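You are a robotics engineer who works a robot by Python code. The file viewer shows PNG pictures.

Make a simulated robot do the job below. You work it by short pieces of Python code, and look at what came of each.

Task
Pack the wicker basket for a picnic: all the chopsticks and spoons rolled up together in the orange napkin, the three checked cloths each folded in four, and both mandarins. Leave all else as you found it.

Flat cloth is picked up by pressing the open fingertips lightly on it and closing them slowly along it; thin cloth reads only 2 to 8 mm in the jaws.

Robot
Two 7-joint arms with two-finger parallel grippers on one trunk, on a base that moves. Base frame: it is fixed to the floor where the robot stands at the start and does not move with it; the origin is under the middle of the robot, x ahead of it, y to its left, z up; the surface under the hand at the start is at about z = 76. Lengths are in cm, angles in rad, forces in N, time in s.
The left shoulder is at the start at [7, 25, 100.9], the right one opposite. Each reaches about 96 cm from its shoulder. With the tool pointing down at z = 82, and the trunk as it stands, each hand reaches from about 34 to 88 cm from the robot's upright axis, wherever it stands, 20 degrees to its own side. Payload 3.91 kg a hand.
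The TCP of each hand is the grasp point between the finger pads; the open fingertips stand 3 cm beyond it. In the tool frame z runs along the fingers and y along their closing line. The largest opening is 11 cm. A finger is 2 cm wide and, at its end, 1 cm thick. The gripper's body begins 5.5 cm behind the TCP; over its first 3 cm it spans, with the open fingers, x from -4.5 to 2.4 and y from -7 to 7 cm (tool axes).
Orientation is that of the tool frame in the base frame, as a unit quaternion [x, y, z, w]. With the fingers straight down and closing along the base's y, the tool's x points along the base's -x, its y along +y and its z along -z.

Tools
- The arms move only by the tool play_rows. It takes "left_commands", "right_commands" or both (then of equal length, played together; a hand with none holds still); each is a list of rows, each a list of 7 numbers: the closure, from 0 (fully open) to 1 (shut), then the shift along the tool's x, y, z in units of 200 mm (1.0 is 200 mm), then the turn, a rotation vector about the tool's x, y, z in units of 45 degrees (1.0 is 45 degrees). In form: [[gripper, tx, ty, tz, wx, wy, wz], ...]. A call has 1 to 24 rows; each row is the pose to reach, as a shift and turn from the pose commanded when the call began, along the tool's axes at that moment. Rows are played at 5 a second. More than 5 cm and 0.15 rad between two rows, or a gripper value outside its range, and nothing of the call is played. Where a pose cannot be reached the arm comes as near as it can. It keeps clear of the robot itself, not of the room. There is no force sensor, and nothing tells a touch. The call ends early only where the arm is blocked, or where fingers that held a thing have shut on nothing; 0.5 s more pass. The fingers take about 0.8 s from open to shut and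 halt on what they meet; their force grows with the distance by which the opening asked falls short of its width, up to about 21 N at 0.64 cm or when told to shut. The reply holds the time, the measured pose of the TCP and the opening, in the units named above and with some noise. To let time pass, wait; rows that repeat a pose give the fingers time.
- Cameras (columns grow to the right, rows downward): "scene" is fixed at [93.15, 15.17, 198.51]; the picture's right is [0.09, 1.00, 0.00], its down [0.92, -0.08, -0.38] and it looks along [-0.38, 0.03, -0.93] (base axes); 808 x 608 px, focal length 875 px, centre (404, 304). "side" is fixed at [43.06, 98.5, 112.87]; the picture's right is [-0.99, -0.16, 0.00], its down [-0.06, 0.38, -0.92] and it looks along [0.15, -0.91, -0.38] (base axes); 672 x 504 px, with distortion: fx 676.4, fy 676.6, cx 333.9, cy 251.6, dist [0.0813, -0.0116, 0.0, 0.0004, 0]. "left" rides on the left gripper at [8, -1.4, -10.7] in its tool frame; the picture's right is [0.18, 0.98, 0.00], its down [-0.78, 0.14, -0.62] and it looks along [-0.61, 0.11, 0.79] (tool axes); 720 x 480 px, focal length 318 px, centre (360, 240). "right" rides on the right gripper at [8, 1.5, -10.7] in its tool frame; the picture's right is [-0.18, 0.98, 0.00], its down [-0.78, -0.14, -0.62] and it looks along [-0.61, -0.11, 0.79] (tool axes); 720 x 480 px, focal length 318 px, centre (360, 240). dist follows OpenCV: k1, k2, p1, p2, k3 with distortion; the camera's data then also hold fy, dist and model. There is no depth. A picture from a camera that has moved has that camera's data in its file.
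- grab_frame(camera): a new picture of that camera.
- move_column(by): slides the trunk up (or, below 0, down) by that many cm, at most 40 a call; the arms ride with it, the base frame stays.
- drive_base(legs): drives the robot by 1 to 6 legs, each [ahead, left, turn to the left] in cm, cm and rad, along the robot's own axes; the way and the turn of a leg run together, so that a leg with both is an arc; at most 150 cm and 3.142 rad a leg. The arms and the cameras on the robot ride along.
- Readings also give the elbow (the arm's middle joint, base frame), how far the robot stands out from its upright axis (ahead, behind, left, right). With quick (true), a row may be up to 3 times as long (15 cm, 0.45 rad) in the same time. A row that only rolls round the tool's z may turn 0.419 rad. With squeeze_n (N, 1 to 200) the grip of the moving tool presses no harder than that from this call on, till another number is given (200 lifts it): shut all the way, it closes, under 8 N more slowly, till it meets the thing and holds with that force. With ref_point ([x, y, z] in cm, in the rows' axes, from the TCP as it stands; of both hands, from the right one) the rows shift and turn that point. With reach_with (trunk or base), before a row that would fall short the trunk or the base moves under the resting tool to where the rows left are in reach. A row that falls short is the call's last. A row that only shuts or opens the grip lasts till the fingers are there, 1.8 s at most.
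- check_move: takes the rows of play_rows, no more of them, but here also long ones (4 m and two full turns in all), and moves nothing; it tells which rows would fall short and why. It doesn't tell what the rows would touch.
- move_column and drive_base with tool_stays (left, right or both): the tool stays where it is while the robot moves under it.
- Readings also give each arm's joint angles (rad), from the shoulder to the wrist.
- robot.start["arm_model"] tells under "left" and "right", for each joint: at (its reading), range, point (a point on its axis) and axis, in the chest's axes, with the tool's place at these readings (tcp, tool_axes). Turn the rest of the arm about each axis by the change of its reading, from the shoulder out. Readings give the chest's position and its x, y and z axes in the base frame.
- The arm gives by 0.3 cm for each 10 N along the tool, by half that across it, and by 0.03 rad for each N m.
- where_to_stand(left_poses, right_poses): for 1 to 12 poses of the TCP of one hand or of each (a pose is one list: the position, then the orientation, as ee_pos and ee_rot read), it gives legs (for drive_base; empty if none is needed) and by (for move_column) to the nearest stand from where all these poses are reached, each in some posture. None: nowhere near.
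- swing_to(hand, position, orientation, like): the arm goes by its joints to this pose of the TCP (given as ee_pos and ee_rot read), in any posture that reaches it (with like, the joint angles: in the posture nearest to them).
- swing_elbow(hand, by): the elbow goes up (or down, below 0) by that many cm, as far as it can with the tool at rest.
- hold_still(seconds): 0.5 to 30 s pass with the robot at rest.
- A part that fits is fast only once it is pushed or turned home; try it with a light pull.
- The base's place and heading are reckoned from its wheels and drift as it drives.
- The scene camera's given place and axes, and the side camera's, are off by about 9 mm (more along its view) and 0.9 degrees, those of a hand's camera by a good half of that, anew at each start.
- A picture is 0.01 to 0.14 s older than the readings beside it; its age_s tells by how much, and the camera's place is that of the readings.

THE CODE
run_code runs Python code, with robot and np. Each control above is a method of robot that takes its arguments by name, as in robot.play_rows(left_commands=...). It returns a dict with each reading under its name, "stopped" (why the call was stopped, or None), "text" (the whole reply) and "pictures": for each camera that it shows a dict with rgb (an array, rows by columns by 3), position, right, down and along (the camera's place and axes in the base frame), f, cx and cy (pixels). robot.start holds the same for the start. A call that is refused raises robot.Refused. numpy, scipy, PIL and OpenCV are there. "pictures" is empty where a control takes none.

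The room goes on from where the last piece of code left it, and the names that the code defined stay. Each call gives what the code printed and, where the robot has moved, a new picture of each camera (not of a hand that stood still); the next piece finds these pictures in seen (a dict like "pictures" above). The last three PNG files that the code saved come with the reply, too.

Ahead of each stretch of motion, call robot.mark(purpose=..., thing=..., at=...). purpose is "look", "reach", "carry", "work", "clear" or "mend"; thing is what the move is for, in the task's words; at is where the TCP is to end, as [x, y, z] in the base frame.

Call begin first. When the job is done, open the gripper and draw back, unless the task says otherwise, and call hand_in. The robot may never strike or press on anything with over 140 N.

Request:
begin()

```text
The code runs in /workdir/runs/start0.
time_s: 0.0
left_ee_pos: [43.99, 55.41, 92.28]
left_ee_rot: [-0.001, 1.0, -0.002, 0.003]
left_opening: 10.99
left_joint angles: [2.557, 1.56, -2.276, 1.883, 1.667, -1.826, 0.333]
left_elbow: [9.12, 64.99, 101.71]
right_ee_pos: [52.86, 6.52, 97.62]
right_ee_rot: [-0.002, 1.0, -0.002, -0.003]
right_opening: 10.99
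right_joint angles: [1.841, 0.166, -1.489, 1.56, 1.841, -1.698, 1.421]
right_elbow: [45.3, -29.59, 111.69]
trunk travel left (down, up): [-44.4, 49.6]
robot x, y, heading: [-0.01, 0.17, 0.004]
stands out: [58.0, 29.0, 72.0, 36.0]
chest position: [0.33, 0.21, 100.81]
chest axes: [[1.0, -0.0001, -0.0033], [0.0, 1.0, -0.0021], [0.0033, 0.0021, 1.0]]
at 0 s; pictures: scene, right, left, side
```

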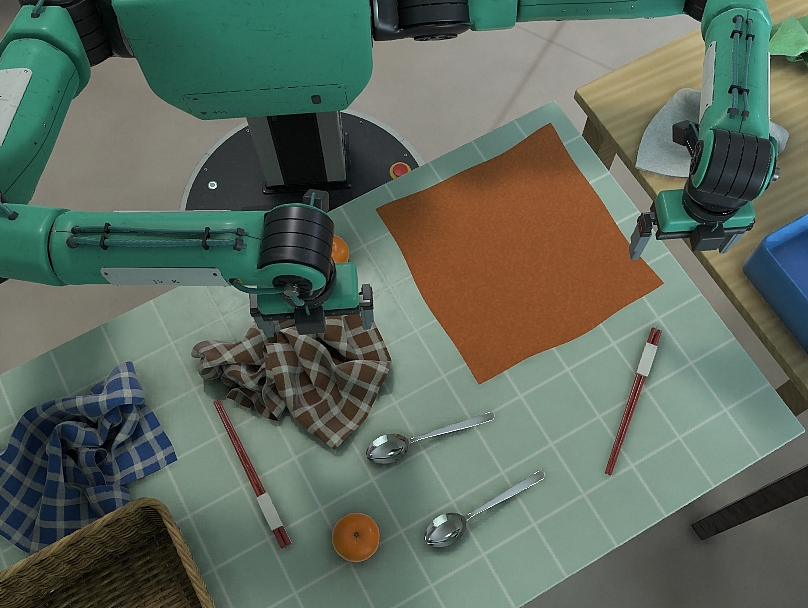

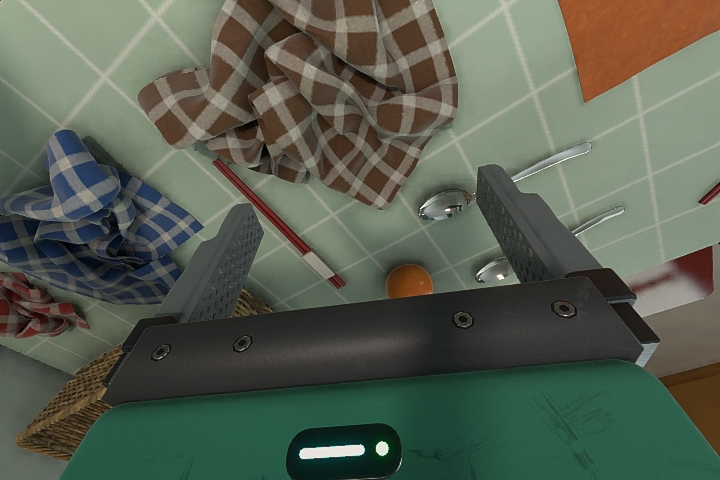

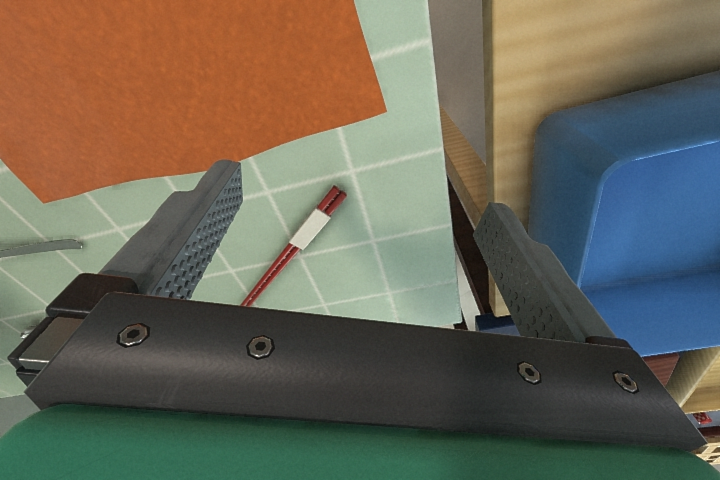

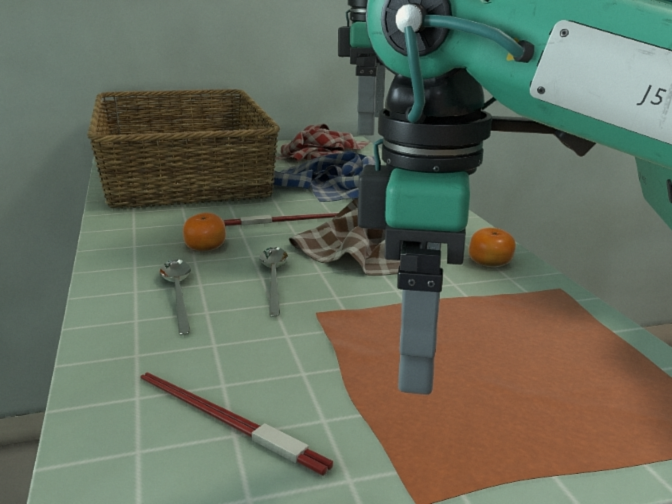

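```python
import numpy as np, cv2, os, json
from PIL import Image
from scipy.spatial.transform import Rotation as R
print(os.getcwd())
S=robot.start
print(S.keys())
for k,v in S['pictures'].items():
    print(k,{a:(b if a!='rgb' else b.shape) for a,b in v.items()})
print(S['arm_model'])
print(S['text'])
print([m for m in dir(robot) if not m.startswith('_')])
def save(img,name,scale=1,crop=None):
    im=Image.fromarray(img)
    if crop: im=im.crop(crop)
    if scale!=1: im=im.resize((int(im.width*scale),int(im.height*scale)),Image.LANCZOS)
    im.save(name)
P0=S['pictures']
save(P0['scene']['rgb'],'a.png',2)
save(P0['side']['rgb'],'b.png',2)
save(P0['right']['rgb'],'c.png',2)
```

```text
/workdir/runs/start0
dict_keys(['stopped', 'text', 'time_s', 'left_ee_pos', 'left_ee_rot', 'left_opening', 'left_joint angles', 'left_elbow', 'right_ee_pos', 'right_ee_rot', 'right_opening', 'right_joint angles', 'right_elbow', 'trunk travel left (down, up)', 'robot x, y, heading', 'stands out', 'chest position', 'chest axes', 'pictures', 'arm_model'])
scene {'position': array([ 93.15,  15.17, 198.51]), 'right': array([0.0854, 0.9964, 0.    ]), 'down': array([ 0.9225, -0.079 , -0.3779]), 'along': array([-0.3765,  0.0323, -0.9259]), 'f': 875.0, 'cx': 404.0, 'cy': 304.0, 'age_s': 0.092, 'rgb': (608, 808, 3)}
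right {'position': array([ 44.81,   8.03, 108.51]), 'right': array([ 0.1768,  0.9842, -0.0059]), 'down': array([ 0.7807, -0.1366,  0.6097]), 'along': array([ 0.5994, -0.1124, -0.7926]), 'f': 318.5, 'cx': 360.0, 'cy': 240.0, 'age_s': 0.029, 'rgb': (480, 720, 3)}
left {'position': array([ 35.88,  53.91, 102.96]), 'right': array([-0.1776,  0.9841, -0.0059]), 'down': array([0.7735, 0.1432, 0.6173]), 'along': array([ 0.6084,  0.105 , -0.7866]), 'f': 318.5, 'cx': 360.0, 'cy': 240.0, 'age_s': 0.018, 'rgb': (480, 720, 3)}
side {'position': array([ 43.06,  98.5 , 112.87]), 'right': array([-0.9864, -0.1644,  0.    ]), 'down': array([-0.0626,  0.3754, -0.9248]), 'along': array([ 0.152 , -0.9122, -0.3805]), 'f': 676.4, 'cx': 333.9, 'cy': 251.6, 'fy': 676.6, 'dist': array([ 0.0813, -0.0116,  0.    ,  0.0004,  0.    ]), 'model': 'radial', 'age_s': 0.058, 'rgb': (504, 672, 3)}
{'left': {'at': [2.55708, 1.56085, -2.27661, 1.88304, 1.66609, -1.82579, 0.33249], 'range': [[-1.15192, 2.96706], [-0.40143, 2.56563], [-2.56563, 2.56563], [0.03491, 2.51327], [-2.86234, 2.86234], [-2.00713, 2.00713], [-3.00197, 3.00197]], 'point': [[6.67, 17.23, 0.09], [6.67, 24.79, 0.11], [6.73, 36.79, 0.23], [8.81, 64.77, 1.08], [20.2, 62.94, 4.39], [43.15, 55.02, 11.01], [43.21, 55.02, 5.51]], 'axis': [[0.0, -1.0, -0.0021], [-0.8358, -0.0011, 0.5491], [-0.0054, -0.9999, -0.0104], [0.2799, 0.0084, -0.96], [-0.9119, 0.315, -0.2631], [-0.3254, -0.9456, -0.004], [-0.0119, -0.0002, 0.9999]], 'slides': [False, False, False, False, False, False, False], 'tcp': [43.37, 55.02, -7.99], 'tool_axes': [[-0.9999, -0.001, -0.0119], [-0.001, 1.0, 0.0002], [0.0119, 0.0002, -0.9999]]}, 'right': {'at': [1.8415, 0.16511, -1.48859, 1.56067, 1.84132, -1.69821, 1.4207], 'range': [[-1.15192, 2.96706], [-0.40143, 2.56563], [-2.56563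, 2.56563], [0.03491, 2.51327], [-2.86234, 2.86234], [-2.00713, 2.00713], [-3.00197, 3.00197]], 'point': [[6.67, -17.65, 0.02], [6.67, -25.21, 0.0], [18.06, -27.19, 3.2], [44.92, -29.84, 10.92], [48.54, -18.58, 12.96], [52.19, 6.11, 16.19], [52.19, 6.11, 10.69]], 'axis': [[0.0, -1.0, -0.0021], [0.2706, 0.002, -0.9627], [0.9496, -0.165, 0.2666], [-0.2827, -0.0829, 0.9556], [0.1452, 0.9811, 0.1281], [0.9892, -0.1464, 0.0003], [0.0004, 0.0009, -1.0]], 'slides': [False, False, False, False, False, False, False], 'tcp': [52.2, 6.12, -2.81], 'tool_axes': [[-1.0, -0.0031, -0.0004], [-0.0031, 1.0, 0.0009], [0.0004, 0.0009, -1.0]]}}
time_s: 0.0
left_ee_pos: [43.99, 55.41, 92.28]
left_ee_rot: [-0.001, 1.0, -0.002, 0.003]
left_opening: 10.99
left_joint angles: [2.557, 1.56, -2.276, 1.883, 1.667, -1.826, 0.333]
left_elbow: [9.12, 64.99, 101.71]
right_ee_pos: [52.86, 6.52, 97.62]
right_ee_rot: [-0.002, 1.0, -0.002, -0.003]
right_opening: 10.99
right_joint angles: [1.841, 0.166, -1.489, 1.56, 1.841, -1.698, 1.421]
right_elbow: [45.3, -29.59, 111.69]
trunk travel left (down, up): [-44.4, 49.6]
robot x, y, heading: [-0.01, 0.17, 0.004]
stands out: [58.0, 29.0, 72.0, 36.0]
chest position: [0.33, 0.21, 100.81]
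chest axes: [[1.0, -0.0001, -0.0033], [0.0, 1.0, -0.0021], [0.0033, 0.0021, 1.0]]
['Refused', 'start']
at 0 s; pictures: a.png, b.png, c.png
```

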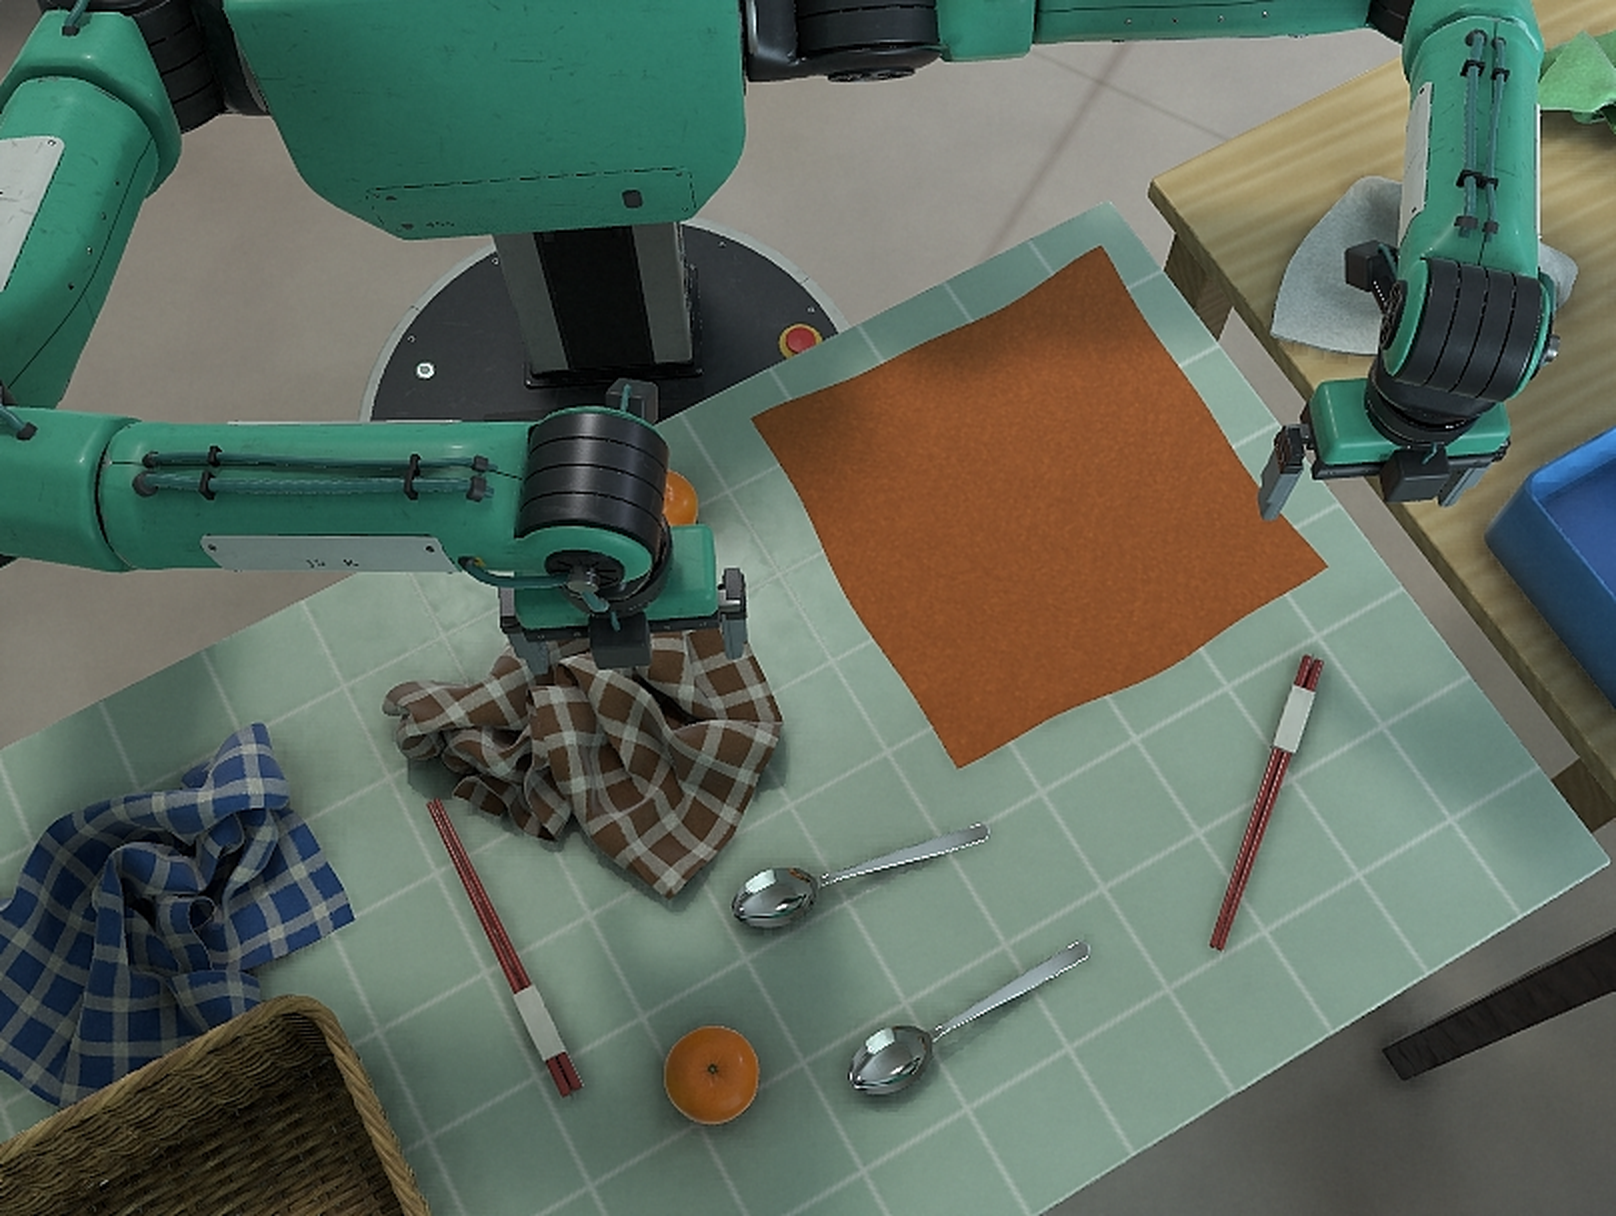

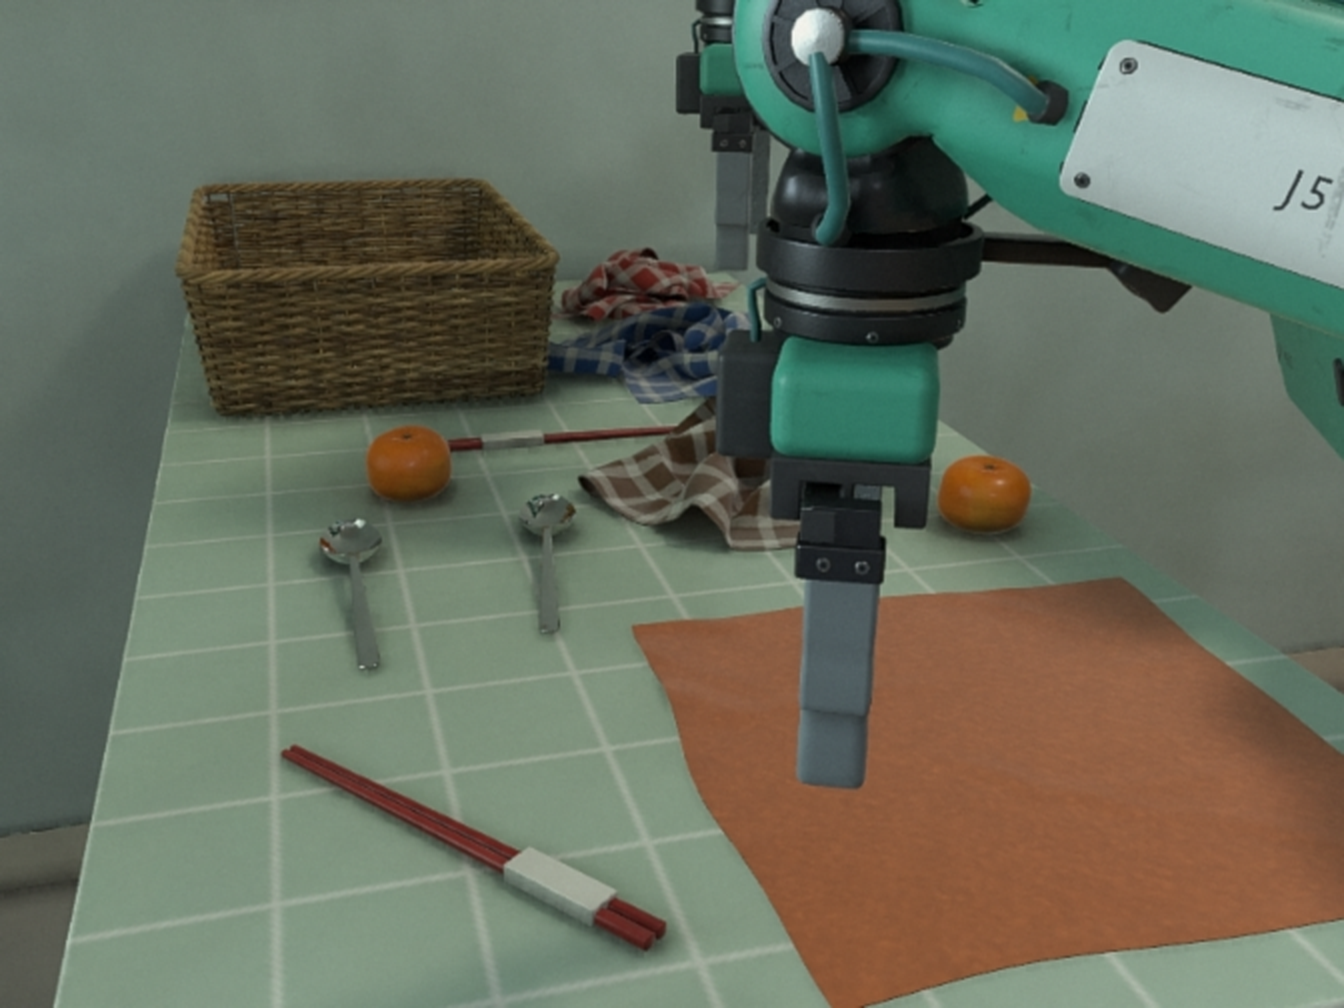

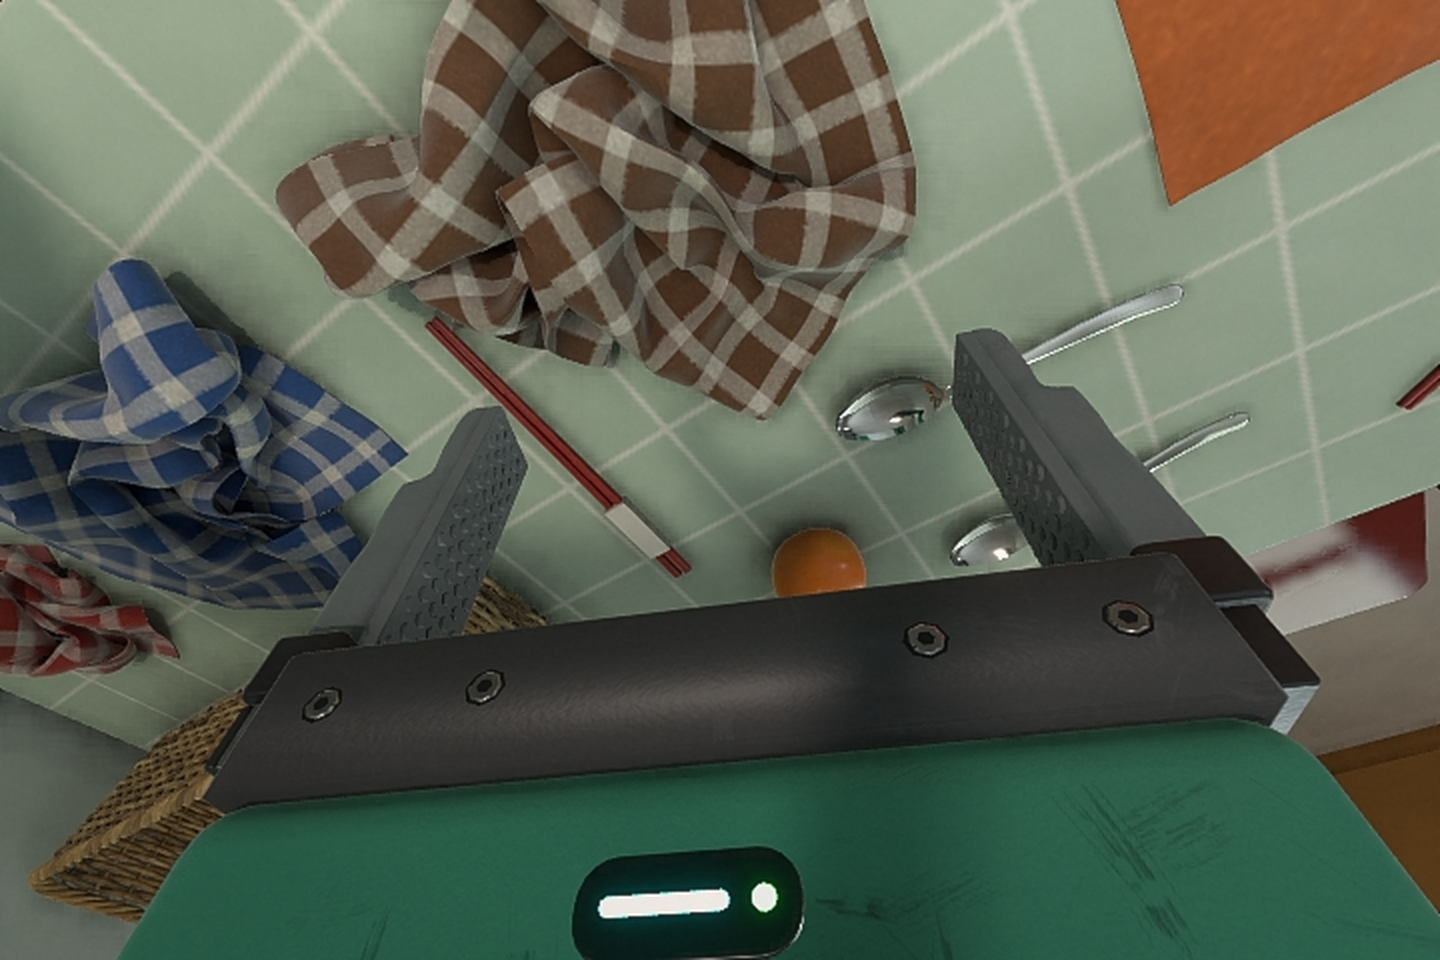

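```python
import time
from scipy.optimize import least_squares
def ray(c,u,v):
    x=(u-c['cx'])/c['f']; y=(v-c['cy'])/c.get('fy',c['f'])
    if 'dist' in c:
        K=np.array([[c['f'],0,c['cx']],[0,c['fy'],c['cy']],[0,0,1]])
        x,y=cv2.undistortPoints(np.array([[[u,v]]],float),K,np.array(c['dist']))[0,0]
    d=np.array(c['along'])+x*np.array(c['right'])+y*np.array(c['down'])
    return d/np.linalg.norm(d)
def hit(c,u,v,z=76):
    d=ray(c,u,v); p=np.array(c['position'])
    return p+d*(z-p[2])/d[2]
def proj(c,P):
    P=np.asarray(P,float); d=P-np.array(c['position'])
    zz=d@np.array(c['along']); x=d@np.array(c['right'])/zz; y=d@np.array(c['down'])/zz
    if 'dist' in c:
        k1,k2,p1,p2,k3=c['dist']; r2=x*x+y*y; f=1+k1*r2+k2*r2*r2
        x,y=x*f+2*p1*x*y+p2*(r2+2*x*x), y*f+p1*(r2+2*y*y)+2*p2*x*y
        bad=r2>1.0
    else: bad=zz<=0
    u=c['cx']+c['f']*x; v=c['cy']+c.get('fy',c['f'])*y
    bad=bad|(zz<=0)
    return np.stack([np.where(bad,-1e4,u),np.where(bad,-1e4,v)],-1)
def tri(*obs):
    A=np.zeros((3,3)); b=np.zeros(3)
    for c,u,v in obs:
        d=ray(c,u,v); M=np.eye(3)-np.outer(d,d); A+=M; b+=M@np.array(c['position'])
    p=np.linalg.solve(A,b)
    return p,[round(float(np.linalg.norm(np.cross(p-np.array(c['position']),ray(c,u,v)))),2) for c,u,v in obs]
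np.set_printoptions(precision=2,suppress=True,linewidth=150)
sc,sd,rc,lc=P0['scene'],P0['side'],P0['right'],P0['left']
pts={'nap_farR':[(sc,479.5,384),(sd,316.5,312.7),(rc,585.5,102.5),(lc,45,203)],
'nap_nearR':[(sc,376,209),(sd,560.5,288.5)],
'nap_farL':[(sc,663.5,283.5),(lc,387,111.5)],
'chopL_tip':[(sc,608.5,474),(sd,143.5,376),(rc,701,203)],
'chopL_butt':[(sc,656.5,329),(sd,328,469),(lc,339,189)],
'sp1_end':[(sc,494,415),(sd,274.5,316),(rc,591.5,146.5),(lc,83,244)],
'sp2_end':[(sc,544,474),(sd,184.5,334),(rc,624,209)],
'mand1':[(sc,356,537),(sd,204.5,231.5),(rc,409.5,285)],
'mand1top':[(sc,356.5,535),(sd,205,217)],
'brown_tip':[(sc,334,448),(sd,290,240),(rc,382,209)],
'blue_c':[(sc,177,459),(rc,203.5,226.5)],
'chopR_tip':[(sc,217,401),(rc,215,161)],
'basket_c':[(sc,156,502),(sd,277,127)],
}
for k,o in pts.items(): print(k,*tri(*o),[hit(*a) for a in o])
print('table',[hit(sc,*p) for p in [(553,101),(805,432),(519,607),(0,374)]])
print('napkin',[hit(sc,*p) for p in [(551,123),(663.5,283.5),(479.5,384),(376,209)]])
```

```text
nap_farR [56.8  28.22 76.4 ] [1.08, 0.74, 0.61, 1.3] [array([56.82, 29.34, 76.  ]), array([56.71, 29.04, 76.  ]), array([56.7 , 27.76, 76.  ]), array([57.83, 25.92, 76.  ])]
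nap_nearR [27.17 16.44 75.77] [0.45, 0.45] [array([26.78, 16.41, 76.  ]), array([27.75, 17.43, 76.  ])]
nap_farL [43.38 58.09 76.59] [0.9, 0.9] [array([43.35, 59.21, 76.  ]), array([43.2 , 57.31, 76.  ])]
chopL_tip [71.31 45.07 75.69] [0.79, 0.43, 0.64] [array([71.41, 45.8 , 76.  ]), array([70.99, 44.92, 76.  ]), array([70.9 , 43.81, 76.  ])]
chopL_butt [50.75 55.51 76.56] [0.96, 0.3, 1.09] [array([50.58, 56.71, 76.  ]), array([50.74, 55.3 , 76.  ]), array([51.  , 54.43, 76.  ])]
sp1_end [61.56 29.85 76.35] [0.98, 0.69, 0.55, 1.23] [array([61.61, 30.87, 76.  ]), array([61.37, 30.64, 76.  ]), array([61.42, 29.45, 76.  ]), array([62.8 , 27.81, 76.  ])]
sp2_end [70.51 36.18 75.65] [0.67, 0.36, 0.55] [array([70.64, 36.79, 76.  ]), array([70.1 , 36.33, 76.  ]), array([70.23, 35.22, 76.  ])]
mand1 [77.17  9.5  77.55] [0.56, 0.09, 0.54] [array([76.97,  9.99, 76.  ]), array([78.77,  5.36, 76.  ]), array([78.69,  9.01, 76.  ])]
mand1top [77.   10.13 80.06] [0.28, 0.28] [array([76.71, 10.08, 76.  ]), array([80.96, -1.06, 76.  ])]
brown_tip [64.77  7.32 76.41] [0.44, 0.17, 0.49] [array([64.45,  7.68, 76.  ]), array([65.01,  6.69, 76.  ]), array([65.24,  6.84, 76.  ])]
blue_c [ 63.92 -14.83  76.24] [0.47, 0.47] [array([ 64.12, -14.47,  76.  ]), array([ 63.92, -15.5 ,  76.  ])]
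chopR_tip [56.01 -9.19 76.7 ] [0.58, 0.58] [array([56.13, -8.81, 76.  ]), array([ 56.05, -10.16,  76.  ])]
basket_c [ 71.98 -14.13  88.25] [0.25, 0.25] [array([ 69.9 , -17.29,  76.  ]), array([ 86.14, -70.74,  76.  ])]
table [array([ 8.97, 47.37, 76.  ]), array([67.88, 74.78, 76.  ]), array([87.84, 30.92, 76.  ]), array([ 49.31, -40.45,  76.  ])]
napkin [array([13.24, 46.39, 76.  ]), array([43.35, 59.21, 76.  ]), array([56.82, 29.34, 76.  ]), array([26.78, 16.41, 76.  ])]
at 0 s; pictures: none, as the robot has not moved
```

```python
TH=np.radians(24.8)
EU=np.array([np.cos(TH),np.sin(TH),0]); EV=np.array([-np.sin(TH),np.cos(TH),0]); EZ=np.array([0,0,1.])
TM=np.stack([EU,EV,EZ],1)
def T(u,v,z=None):
    if v is None: pass
    return TM@np.array([u,v,z],float)
def toT(p): return np.asarray(p,float)@TM
def ortho(c,u0,u1,v0,v1,z=76,s=10,grid=5,name=None):
    # image: up = +u (away from robot), left = +v
    us=np.linspace(u1,u0,int((u1-u0)*s)+1); vs=np.linspace(v1,v0,int((v1-v0)*s)+1)
    V,U=np.meshgrid(vs,us)
    P=U[...,None]*EU+V[...,None]*EV+z*EZ
    px=proj(c,P).astype(np.float32)
    im=cv2.remap(c['rgb'],px[...,0],px[...,1],cv2.INTER_CUBIC)
    im=np.ascontiguousarray(im)
    if grid:
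        for u in np.arange(np.ceil(u0/grid)*grid,u1+.01,grid):
            y=int(round((u1-u)*s)); cv2.putText(im,'%d'%u,(2,y+4),0,0.42,(255,255,0),1,cv2.LINE_AA)
            for v in np.arange(np.ceil(v0/grid)*grid,v1+.01,grid):
                x=int(round((v1-v)*s)); cv2.drawMarker(im,(x,y),(255,255,0),cv2.MARKER_CROSS,5,1)
        for v in np.arange(np.ceil(v0/grid)*grid,v1+.01,grid):
            x=int(round((v1-v)*s)); cv2.putText(im,'%d'%v,(x-10,12),0,0.42,(255,255,0),1,cv2.LINE_AA)
    if name: Image.fromarray(im).save(name)
    return im
ortho(sc,20,100,-75,50,s=12,name='a.png')
ortho(sd,20,100,-135,50,s=8,name='b.png')
ortho(rc,20,100,-125,50,s=8,name='c.png');
for nm,p in [('nl',(90,134)),('nr',(279,128)),('fl',(99,94)),('fr',(241,90))]:
    print(nm,toT(hit(sd,*p,88.25)))
for nm,p in [('nl',(108,208)),('nr',(272,198))]:
    print(nm,toT(hit(sd,*p,76)))
```

```text
nl [ 89.48 -45.16  88.25]
nr [ 58.94 -42.42  88.25]
fl [ 89.62 -85.09  88.25]
fr [ 59.47 -83.95  88.25]
nl [ 88.23 -43.68  76.  ]
nr [ 60.68 -42.03  76.  ]
at 0 s; pictures: a.png, b.png, c.png
```

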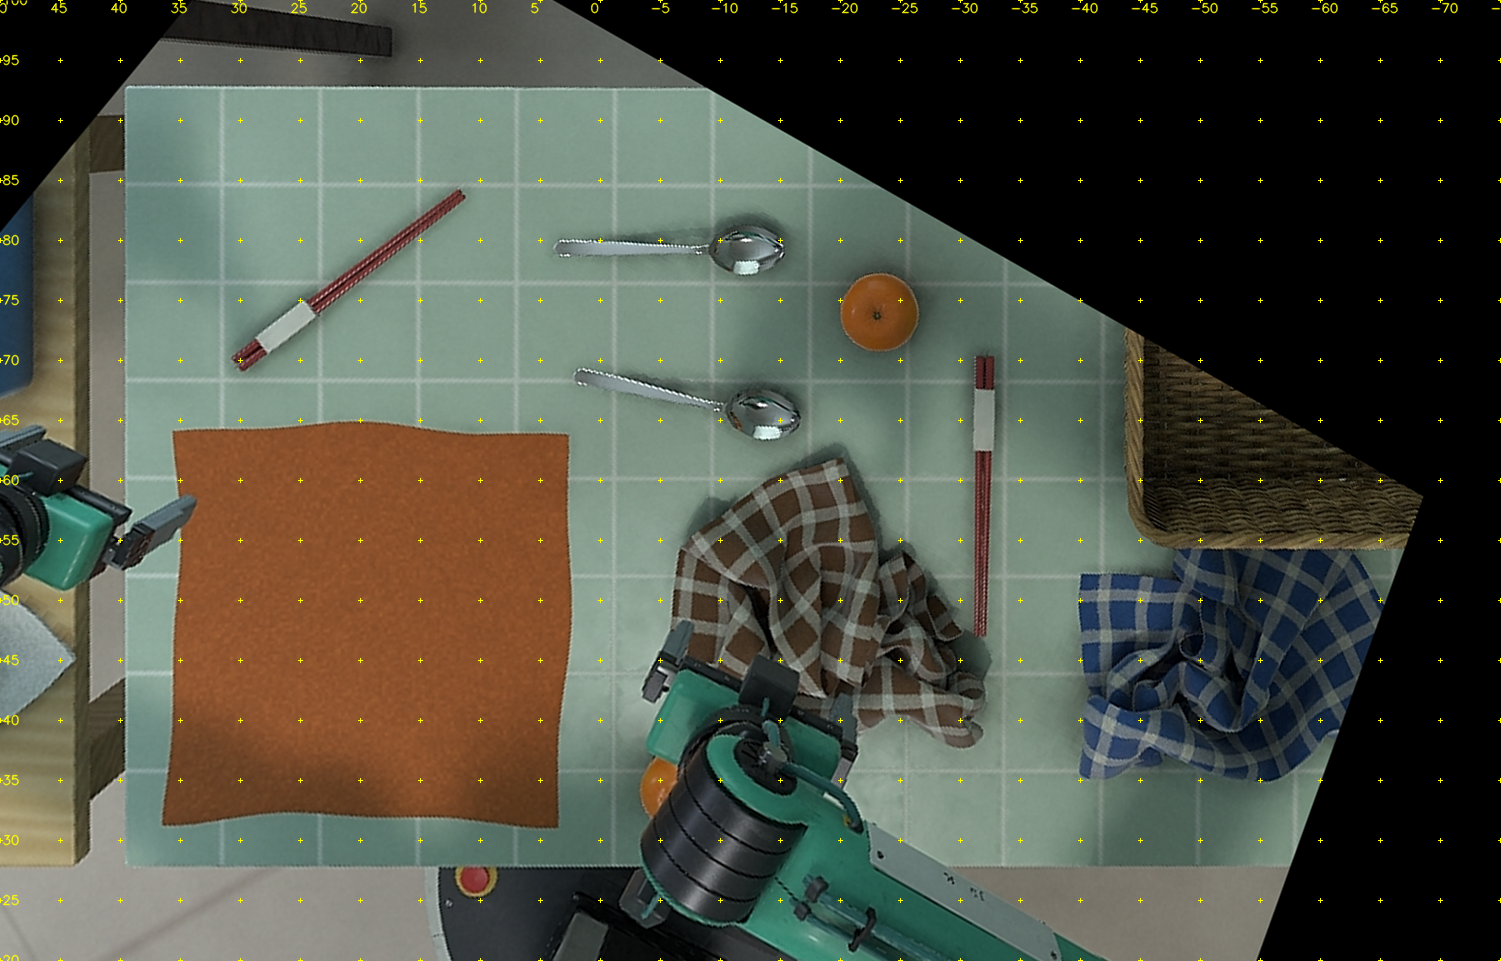

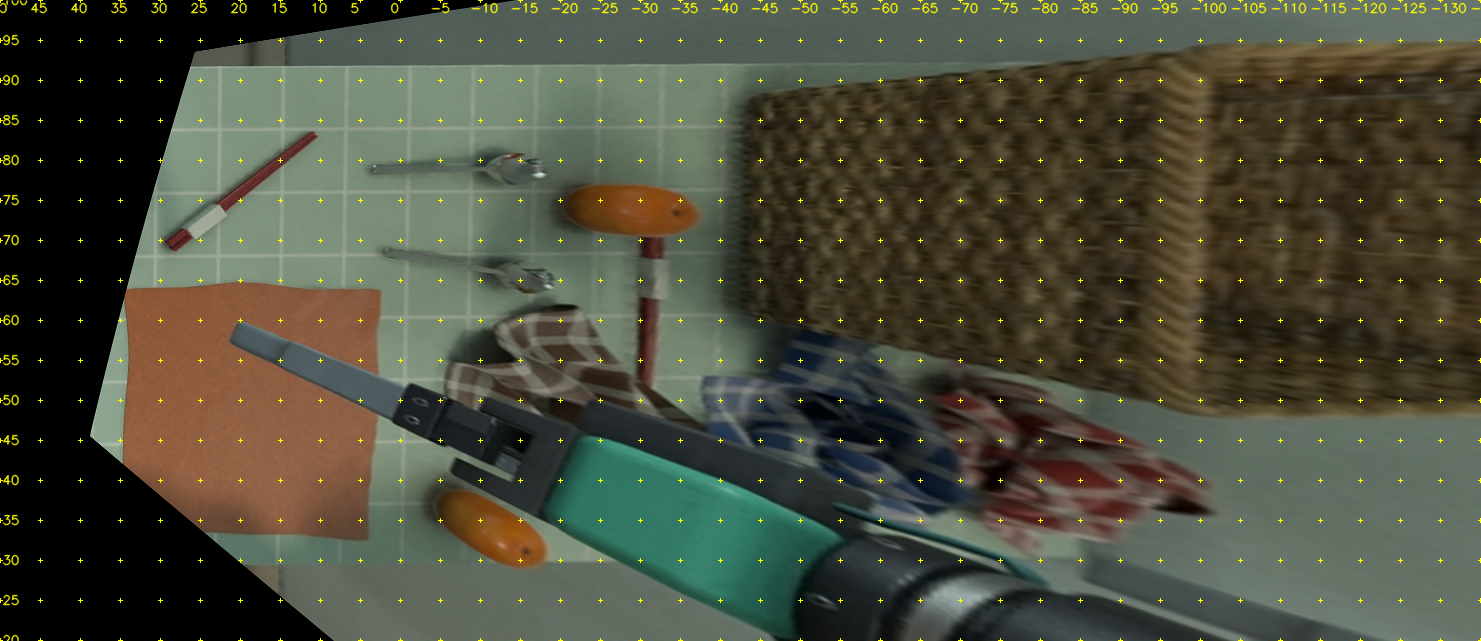

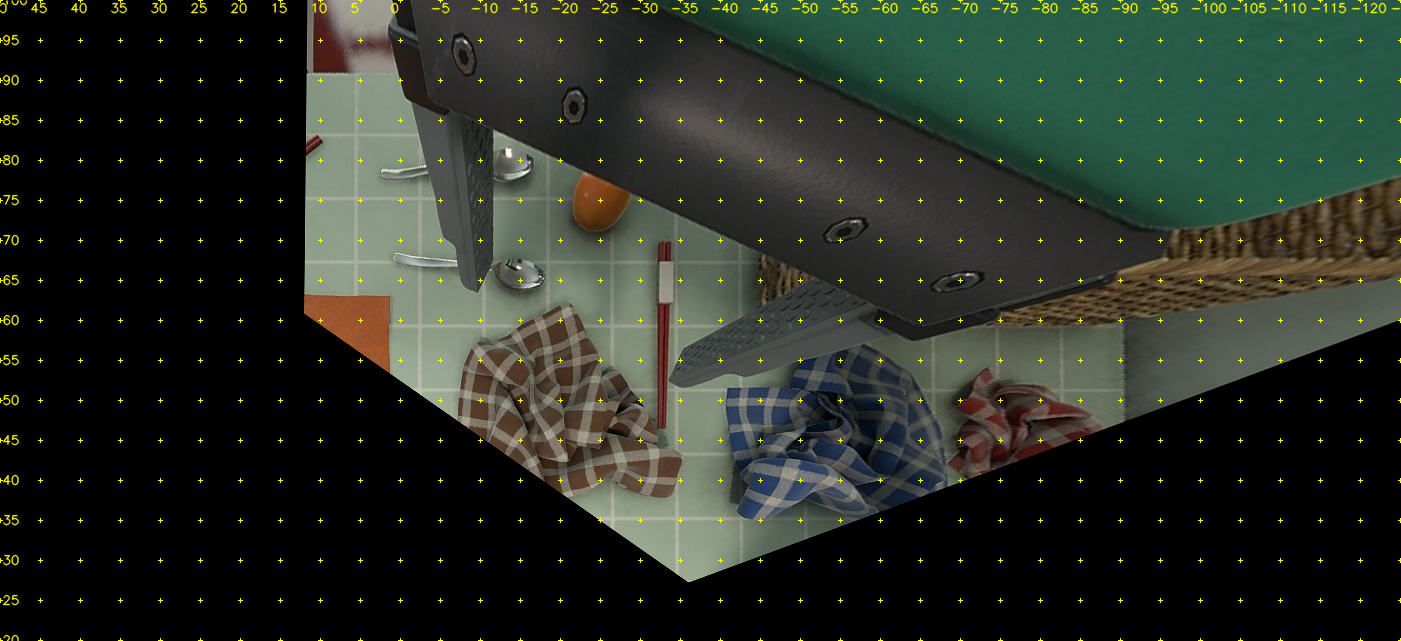

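```python
from scipy import ndimage as ndi
GS=8.125; U0=28.0; V0=39.0; ZT=76.0
def cam_mod(c,x):
    d=dict(c); Rm=R.from_rotvec(x[3:6]).as_matrix()
    d['position']=np.array(c['position'])+x[:3]
    M=np.stack([c['right'],c['down'],c['along']],1); u,_,vt=np.linalg.svd(M); M=Rm@u@vt
    d['right'],d['down'],d['along']=M.T
    return d
def samp(im,px): return cv2.remap(im,px[...,0].astype(np.float32),px[...,1].astype(np.float32),cv2.INTER_LINEAR)
def grid_obs(c,rng=2.0):
    im=c['rgb'].astype(np.float32); H,W=im.shape[:2]
    pts=[];nrm=[]
    for i in range(1,8):
        for j in range(16):
            for f in (.25,.37,.5,.63,.75): pts.append(T(U0+GS*i,V0-GS*(j+f),ZT)); nrm.append(EU)
    for j in range(1,16):
        for i in range(8):
            for f in (.25,.37,.5,.63,.75): pts.append(T(U0+GS*(i+f),V0-GS*j,ZT)); nrm.append(EV)
    pts=np.array(pts); nrm=np.array(nrm); tan=np.cross(nrm,EZ)
    s=np.arange(-rng-0.8,rng+0.81,0.05)
    prof=0
    for t in (-.4,-.2,0,.2,.4):
        px=proj(c,pts[:,None]+nrm[:,None]*s[None,:,None]+tan[:,None]*t); prof=prof+samp(im,px)/5
    ok=((px[...,0]>2)&(px[...,0]<W-3)&(px[...,1]>2)&(px[...,1]<H-3)).all(1)
    r,g,b=prof[...,0],prof[...,1],prof[...,2]
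    ok&=((g>r*1.0)&(g>b*0.99)&(r>0.62*g)&(g>70)).all(1)
    L=r+b; rid=ndi.gaussian_filter1d(L,2.5,axis=1)-ndi.gaussian_filter1d(L,10,axis=1)
    out=[]
    for k in np.where(ok)[0]:
        m=np.argmax(rid[k,16:-16])+16
        if rid[k,m]<5 or m in (16,len(s)-17): continue
        if (g[k]-r[k]).mean()<8: continue
        w=np.clip(rid[k,m-7:m+8]-0.3*rid[k,m],0,None); off=(w*s[m-7:m+8]).sum()/w.sum()
        out.append((proj(c,pts[k]+nrm[k]*off),pts[k],nrm[k],tan[k]))
    return [np.array(a) for a in zip(*out)] if out else None
def grid_res(c,ob):
    px,p,n,t=ob; a=proj(c,p); b=proj(c,p+t*0.5); d=b-a; d/=np.linalg.norm(d,axis=1,keepdims=True)+1e-9
    e=px-a
    return e[:,0]*d[:,1]-e[:,1]*d[:,0]
def fit_cam(c,sp=2.0,sr=0.03,verbose=True):
    x=np.zeros(6)
    for rng in (2.2,1.2,0.6):
        ob=grid_obs(cam_mod(c,x),rng)
        if ob is None or len(ob[0])<8: 
            if verbose: print('no grid')
            return c,None
        r=least_squares(lambda x:np.r_[grid_res(cam_mod(c,x),ob),x[:3]/sp,x[3:]/sr],x,loss='cauchy',f_scale=1.0); x=r.x
    e=grid_res(cam_mod(c,x),ob)
    if verbose: print('n',len(e),'med',np.median(abs(e)).round(2),'dpos(T)',toT(x[:3]),'drot deg',np.degrees(toT(x[3:])))
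    return cam_mod(c,x),x
C0={}
for k in P0: print(k,end=' '); C0[k]=fit_cam(P0[k])[0]
ortho(C0['scene'],20,100,-75,50,s=12,name='a.png');
save(P0['left']['rgb'],'b.png',2)
```

```text
scene n 379 med 0.04 dpos(T) [ 1.11  0.51 -0.31] drot deg [-0.4   0.36  0.17]
right n 177 med 0.06 dpos(T) [0.77 0.67 0.37] drot deg [-0.02 -0.35  0.01]
left n 83 med 0.06 dpos(T) [ 1.51  0.76 -0.81] drot deg [ 0.79  0.13 -0.24]
side n 298 med 0.04 dpos(T) [1.67 1.41 0.82] drot deg [-0.13  0.68 -0.34]
at 0 s; pictures: a.png, b.png
```

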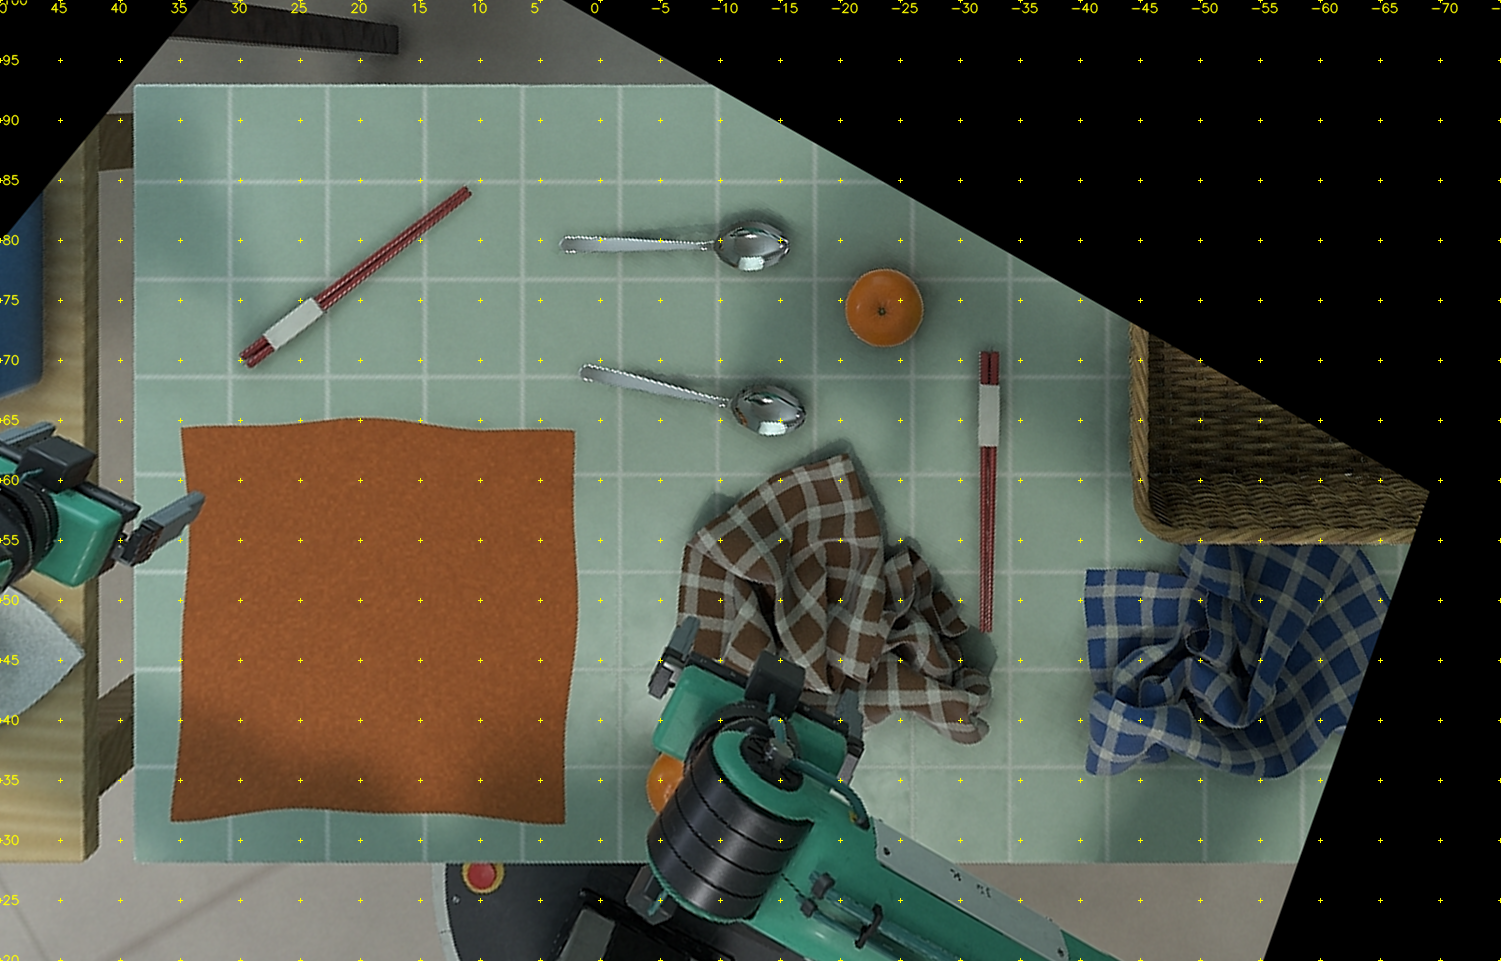

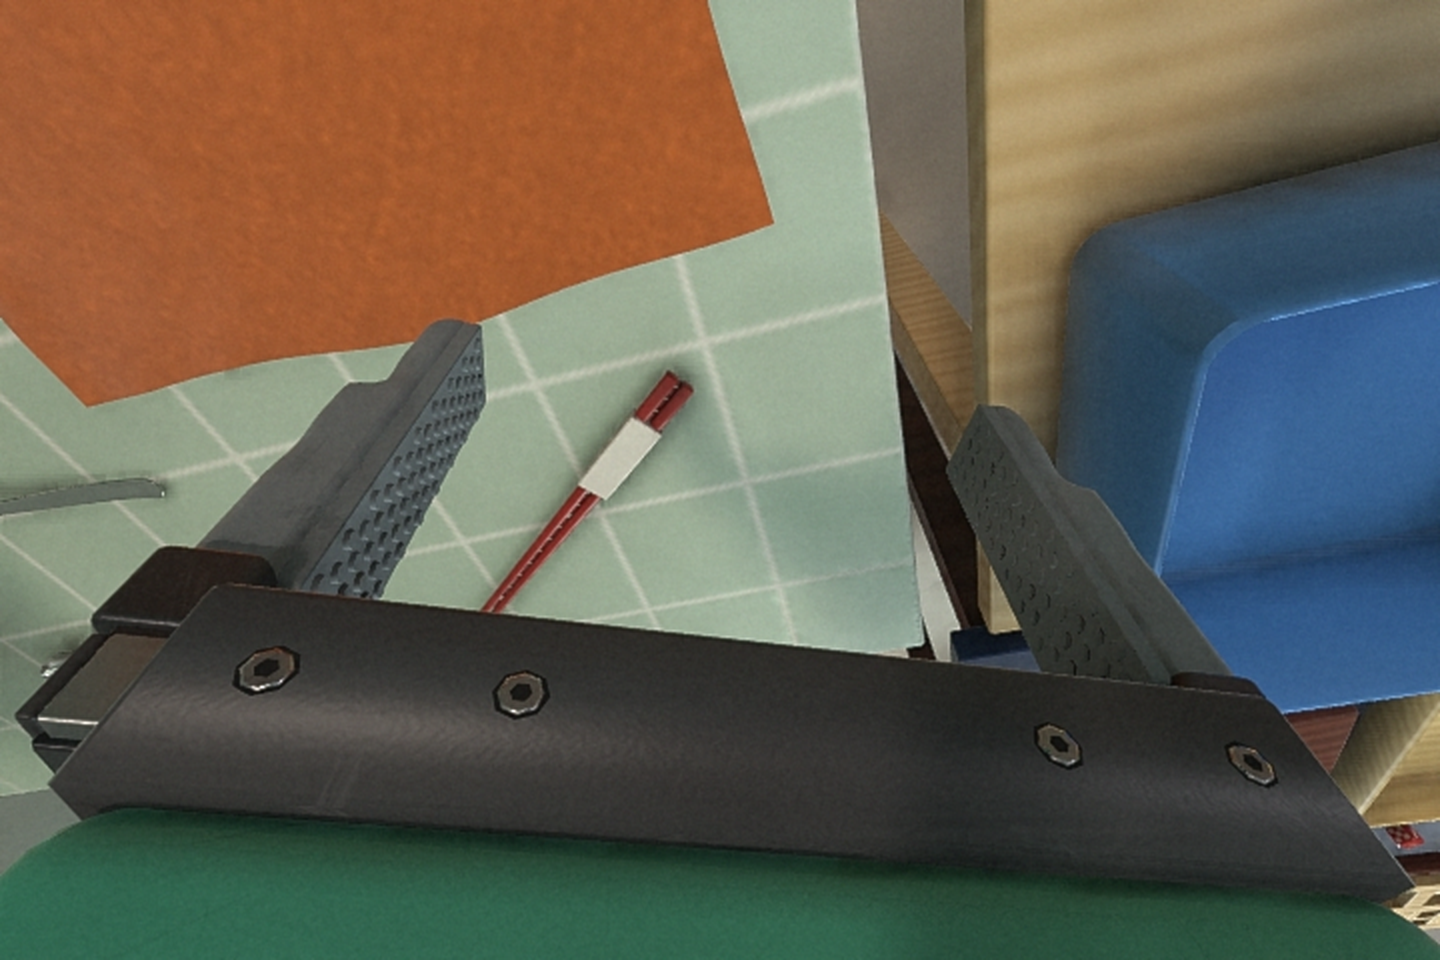

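```python
def finger_pts(op=11):
    return np.array([[x,s*(op/2+t),3] for s in (-1,1) for t in (0,1) for x in (1,-1)])
def draw_fingers(c,pos,quat,op,crop,scale=5):
    im=Image.fromarray(c['rgb']).crop(crop); im=np.array(im.resize((im.width*scale,im.height*scale),Image.BICUBIC))
    P=np.array(pos)+R.from_quat(quat).apply(finger_pts(op))
    for p in proj(c,P):
        q=((p+0.5-np.array(crop[:2]))*scale).astype(int); cv2.drawMarker(im,tuple(int(a) for a in q),(255,0,0),cv2.MARKER_CROSS,9,1)
    return im
off=T(1.1,0.7,0)
a=draw_fingers(C0['scene'],np.array(S['left_ee_pos'])+off,S['left_ee_rot'],11,(615,200,755,280),6)
b=draw_fingers(C0['scene'],np.array(S['right_ee_pos'])+off,S['right_ee_rot'],11,(240,270,380,350),6)
Image.fromarray(np.vstack([a,b])).save('a.png')
a=draw_fingers(C0['side'],np.array(S['left_ee_pos'])+off,S['left_ee_rot'],11,(380,310,460,410),8)
b=draw_fingers(C0['side'],np.array(S['right_ee_pos'])+off,S['right_ee_rot'],11,(330,60,410,160),8)
Image.fromarray(np.hstack([a,b])).save('b.png')
a=draw_fingers(P0['left'],S['left_ee_pos'],S['left_ee_rot'],11,(190,140,550,260),4)
b=draw_fingers(P0['right'],S['right_ee_pos'],S['right_ee_rot'],11,(190,140,550,260),4)
Image.fromarray(np.vstack([a,b])).save('c.png')
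```

```text
at 0 s; pictures: a.png, b.png, c.png
```

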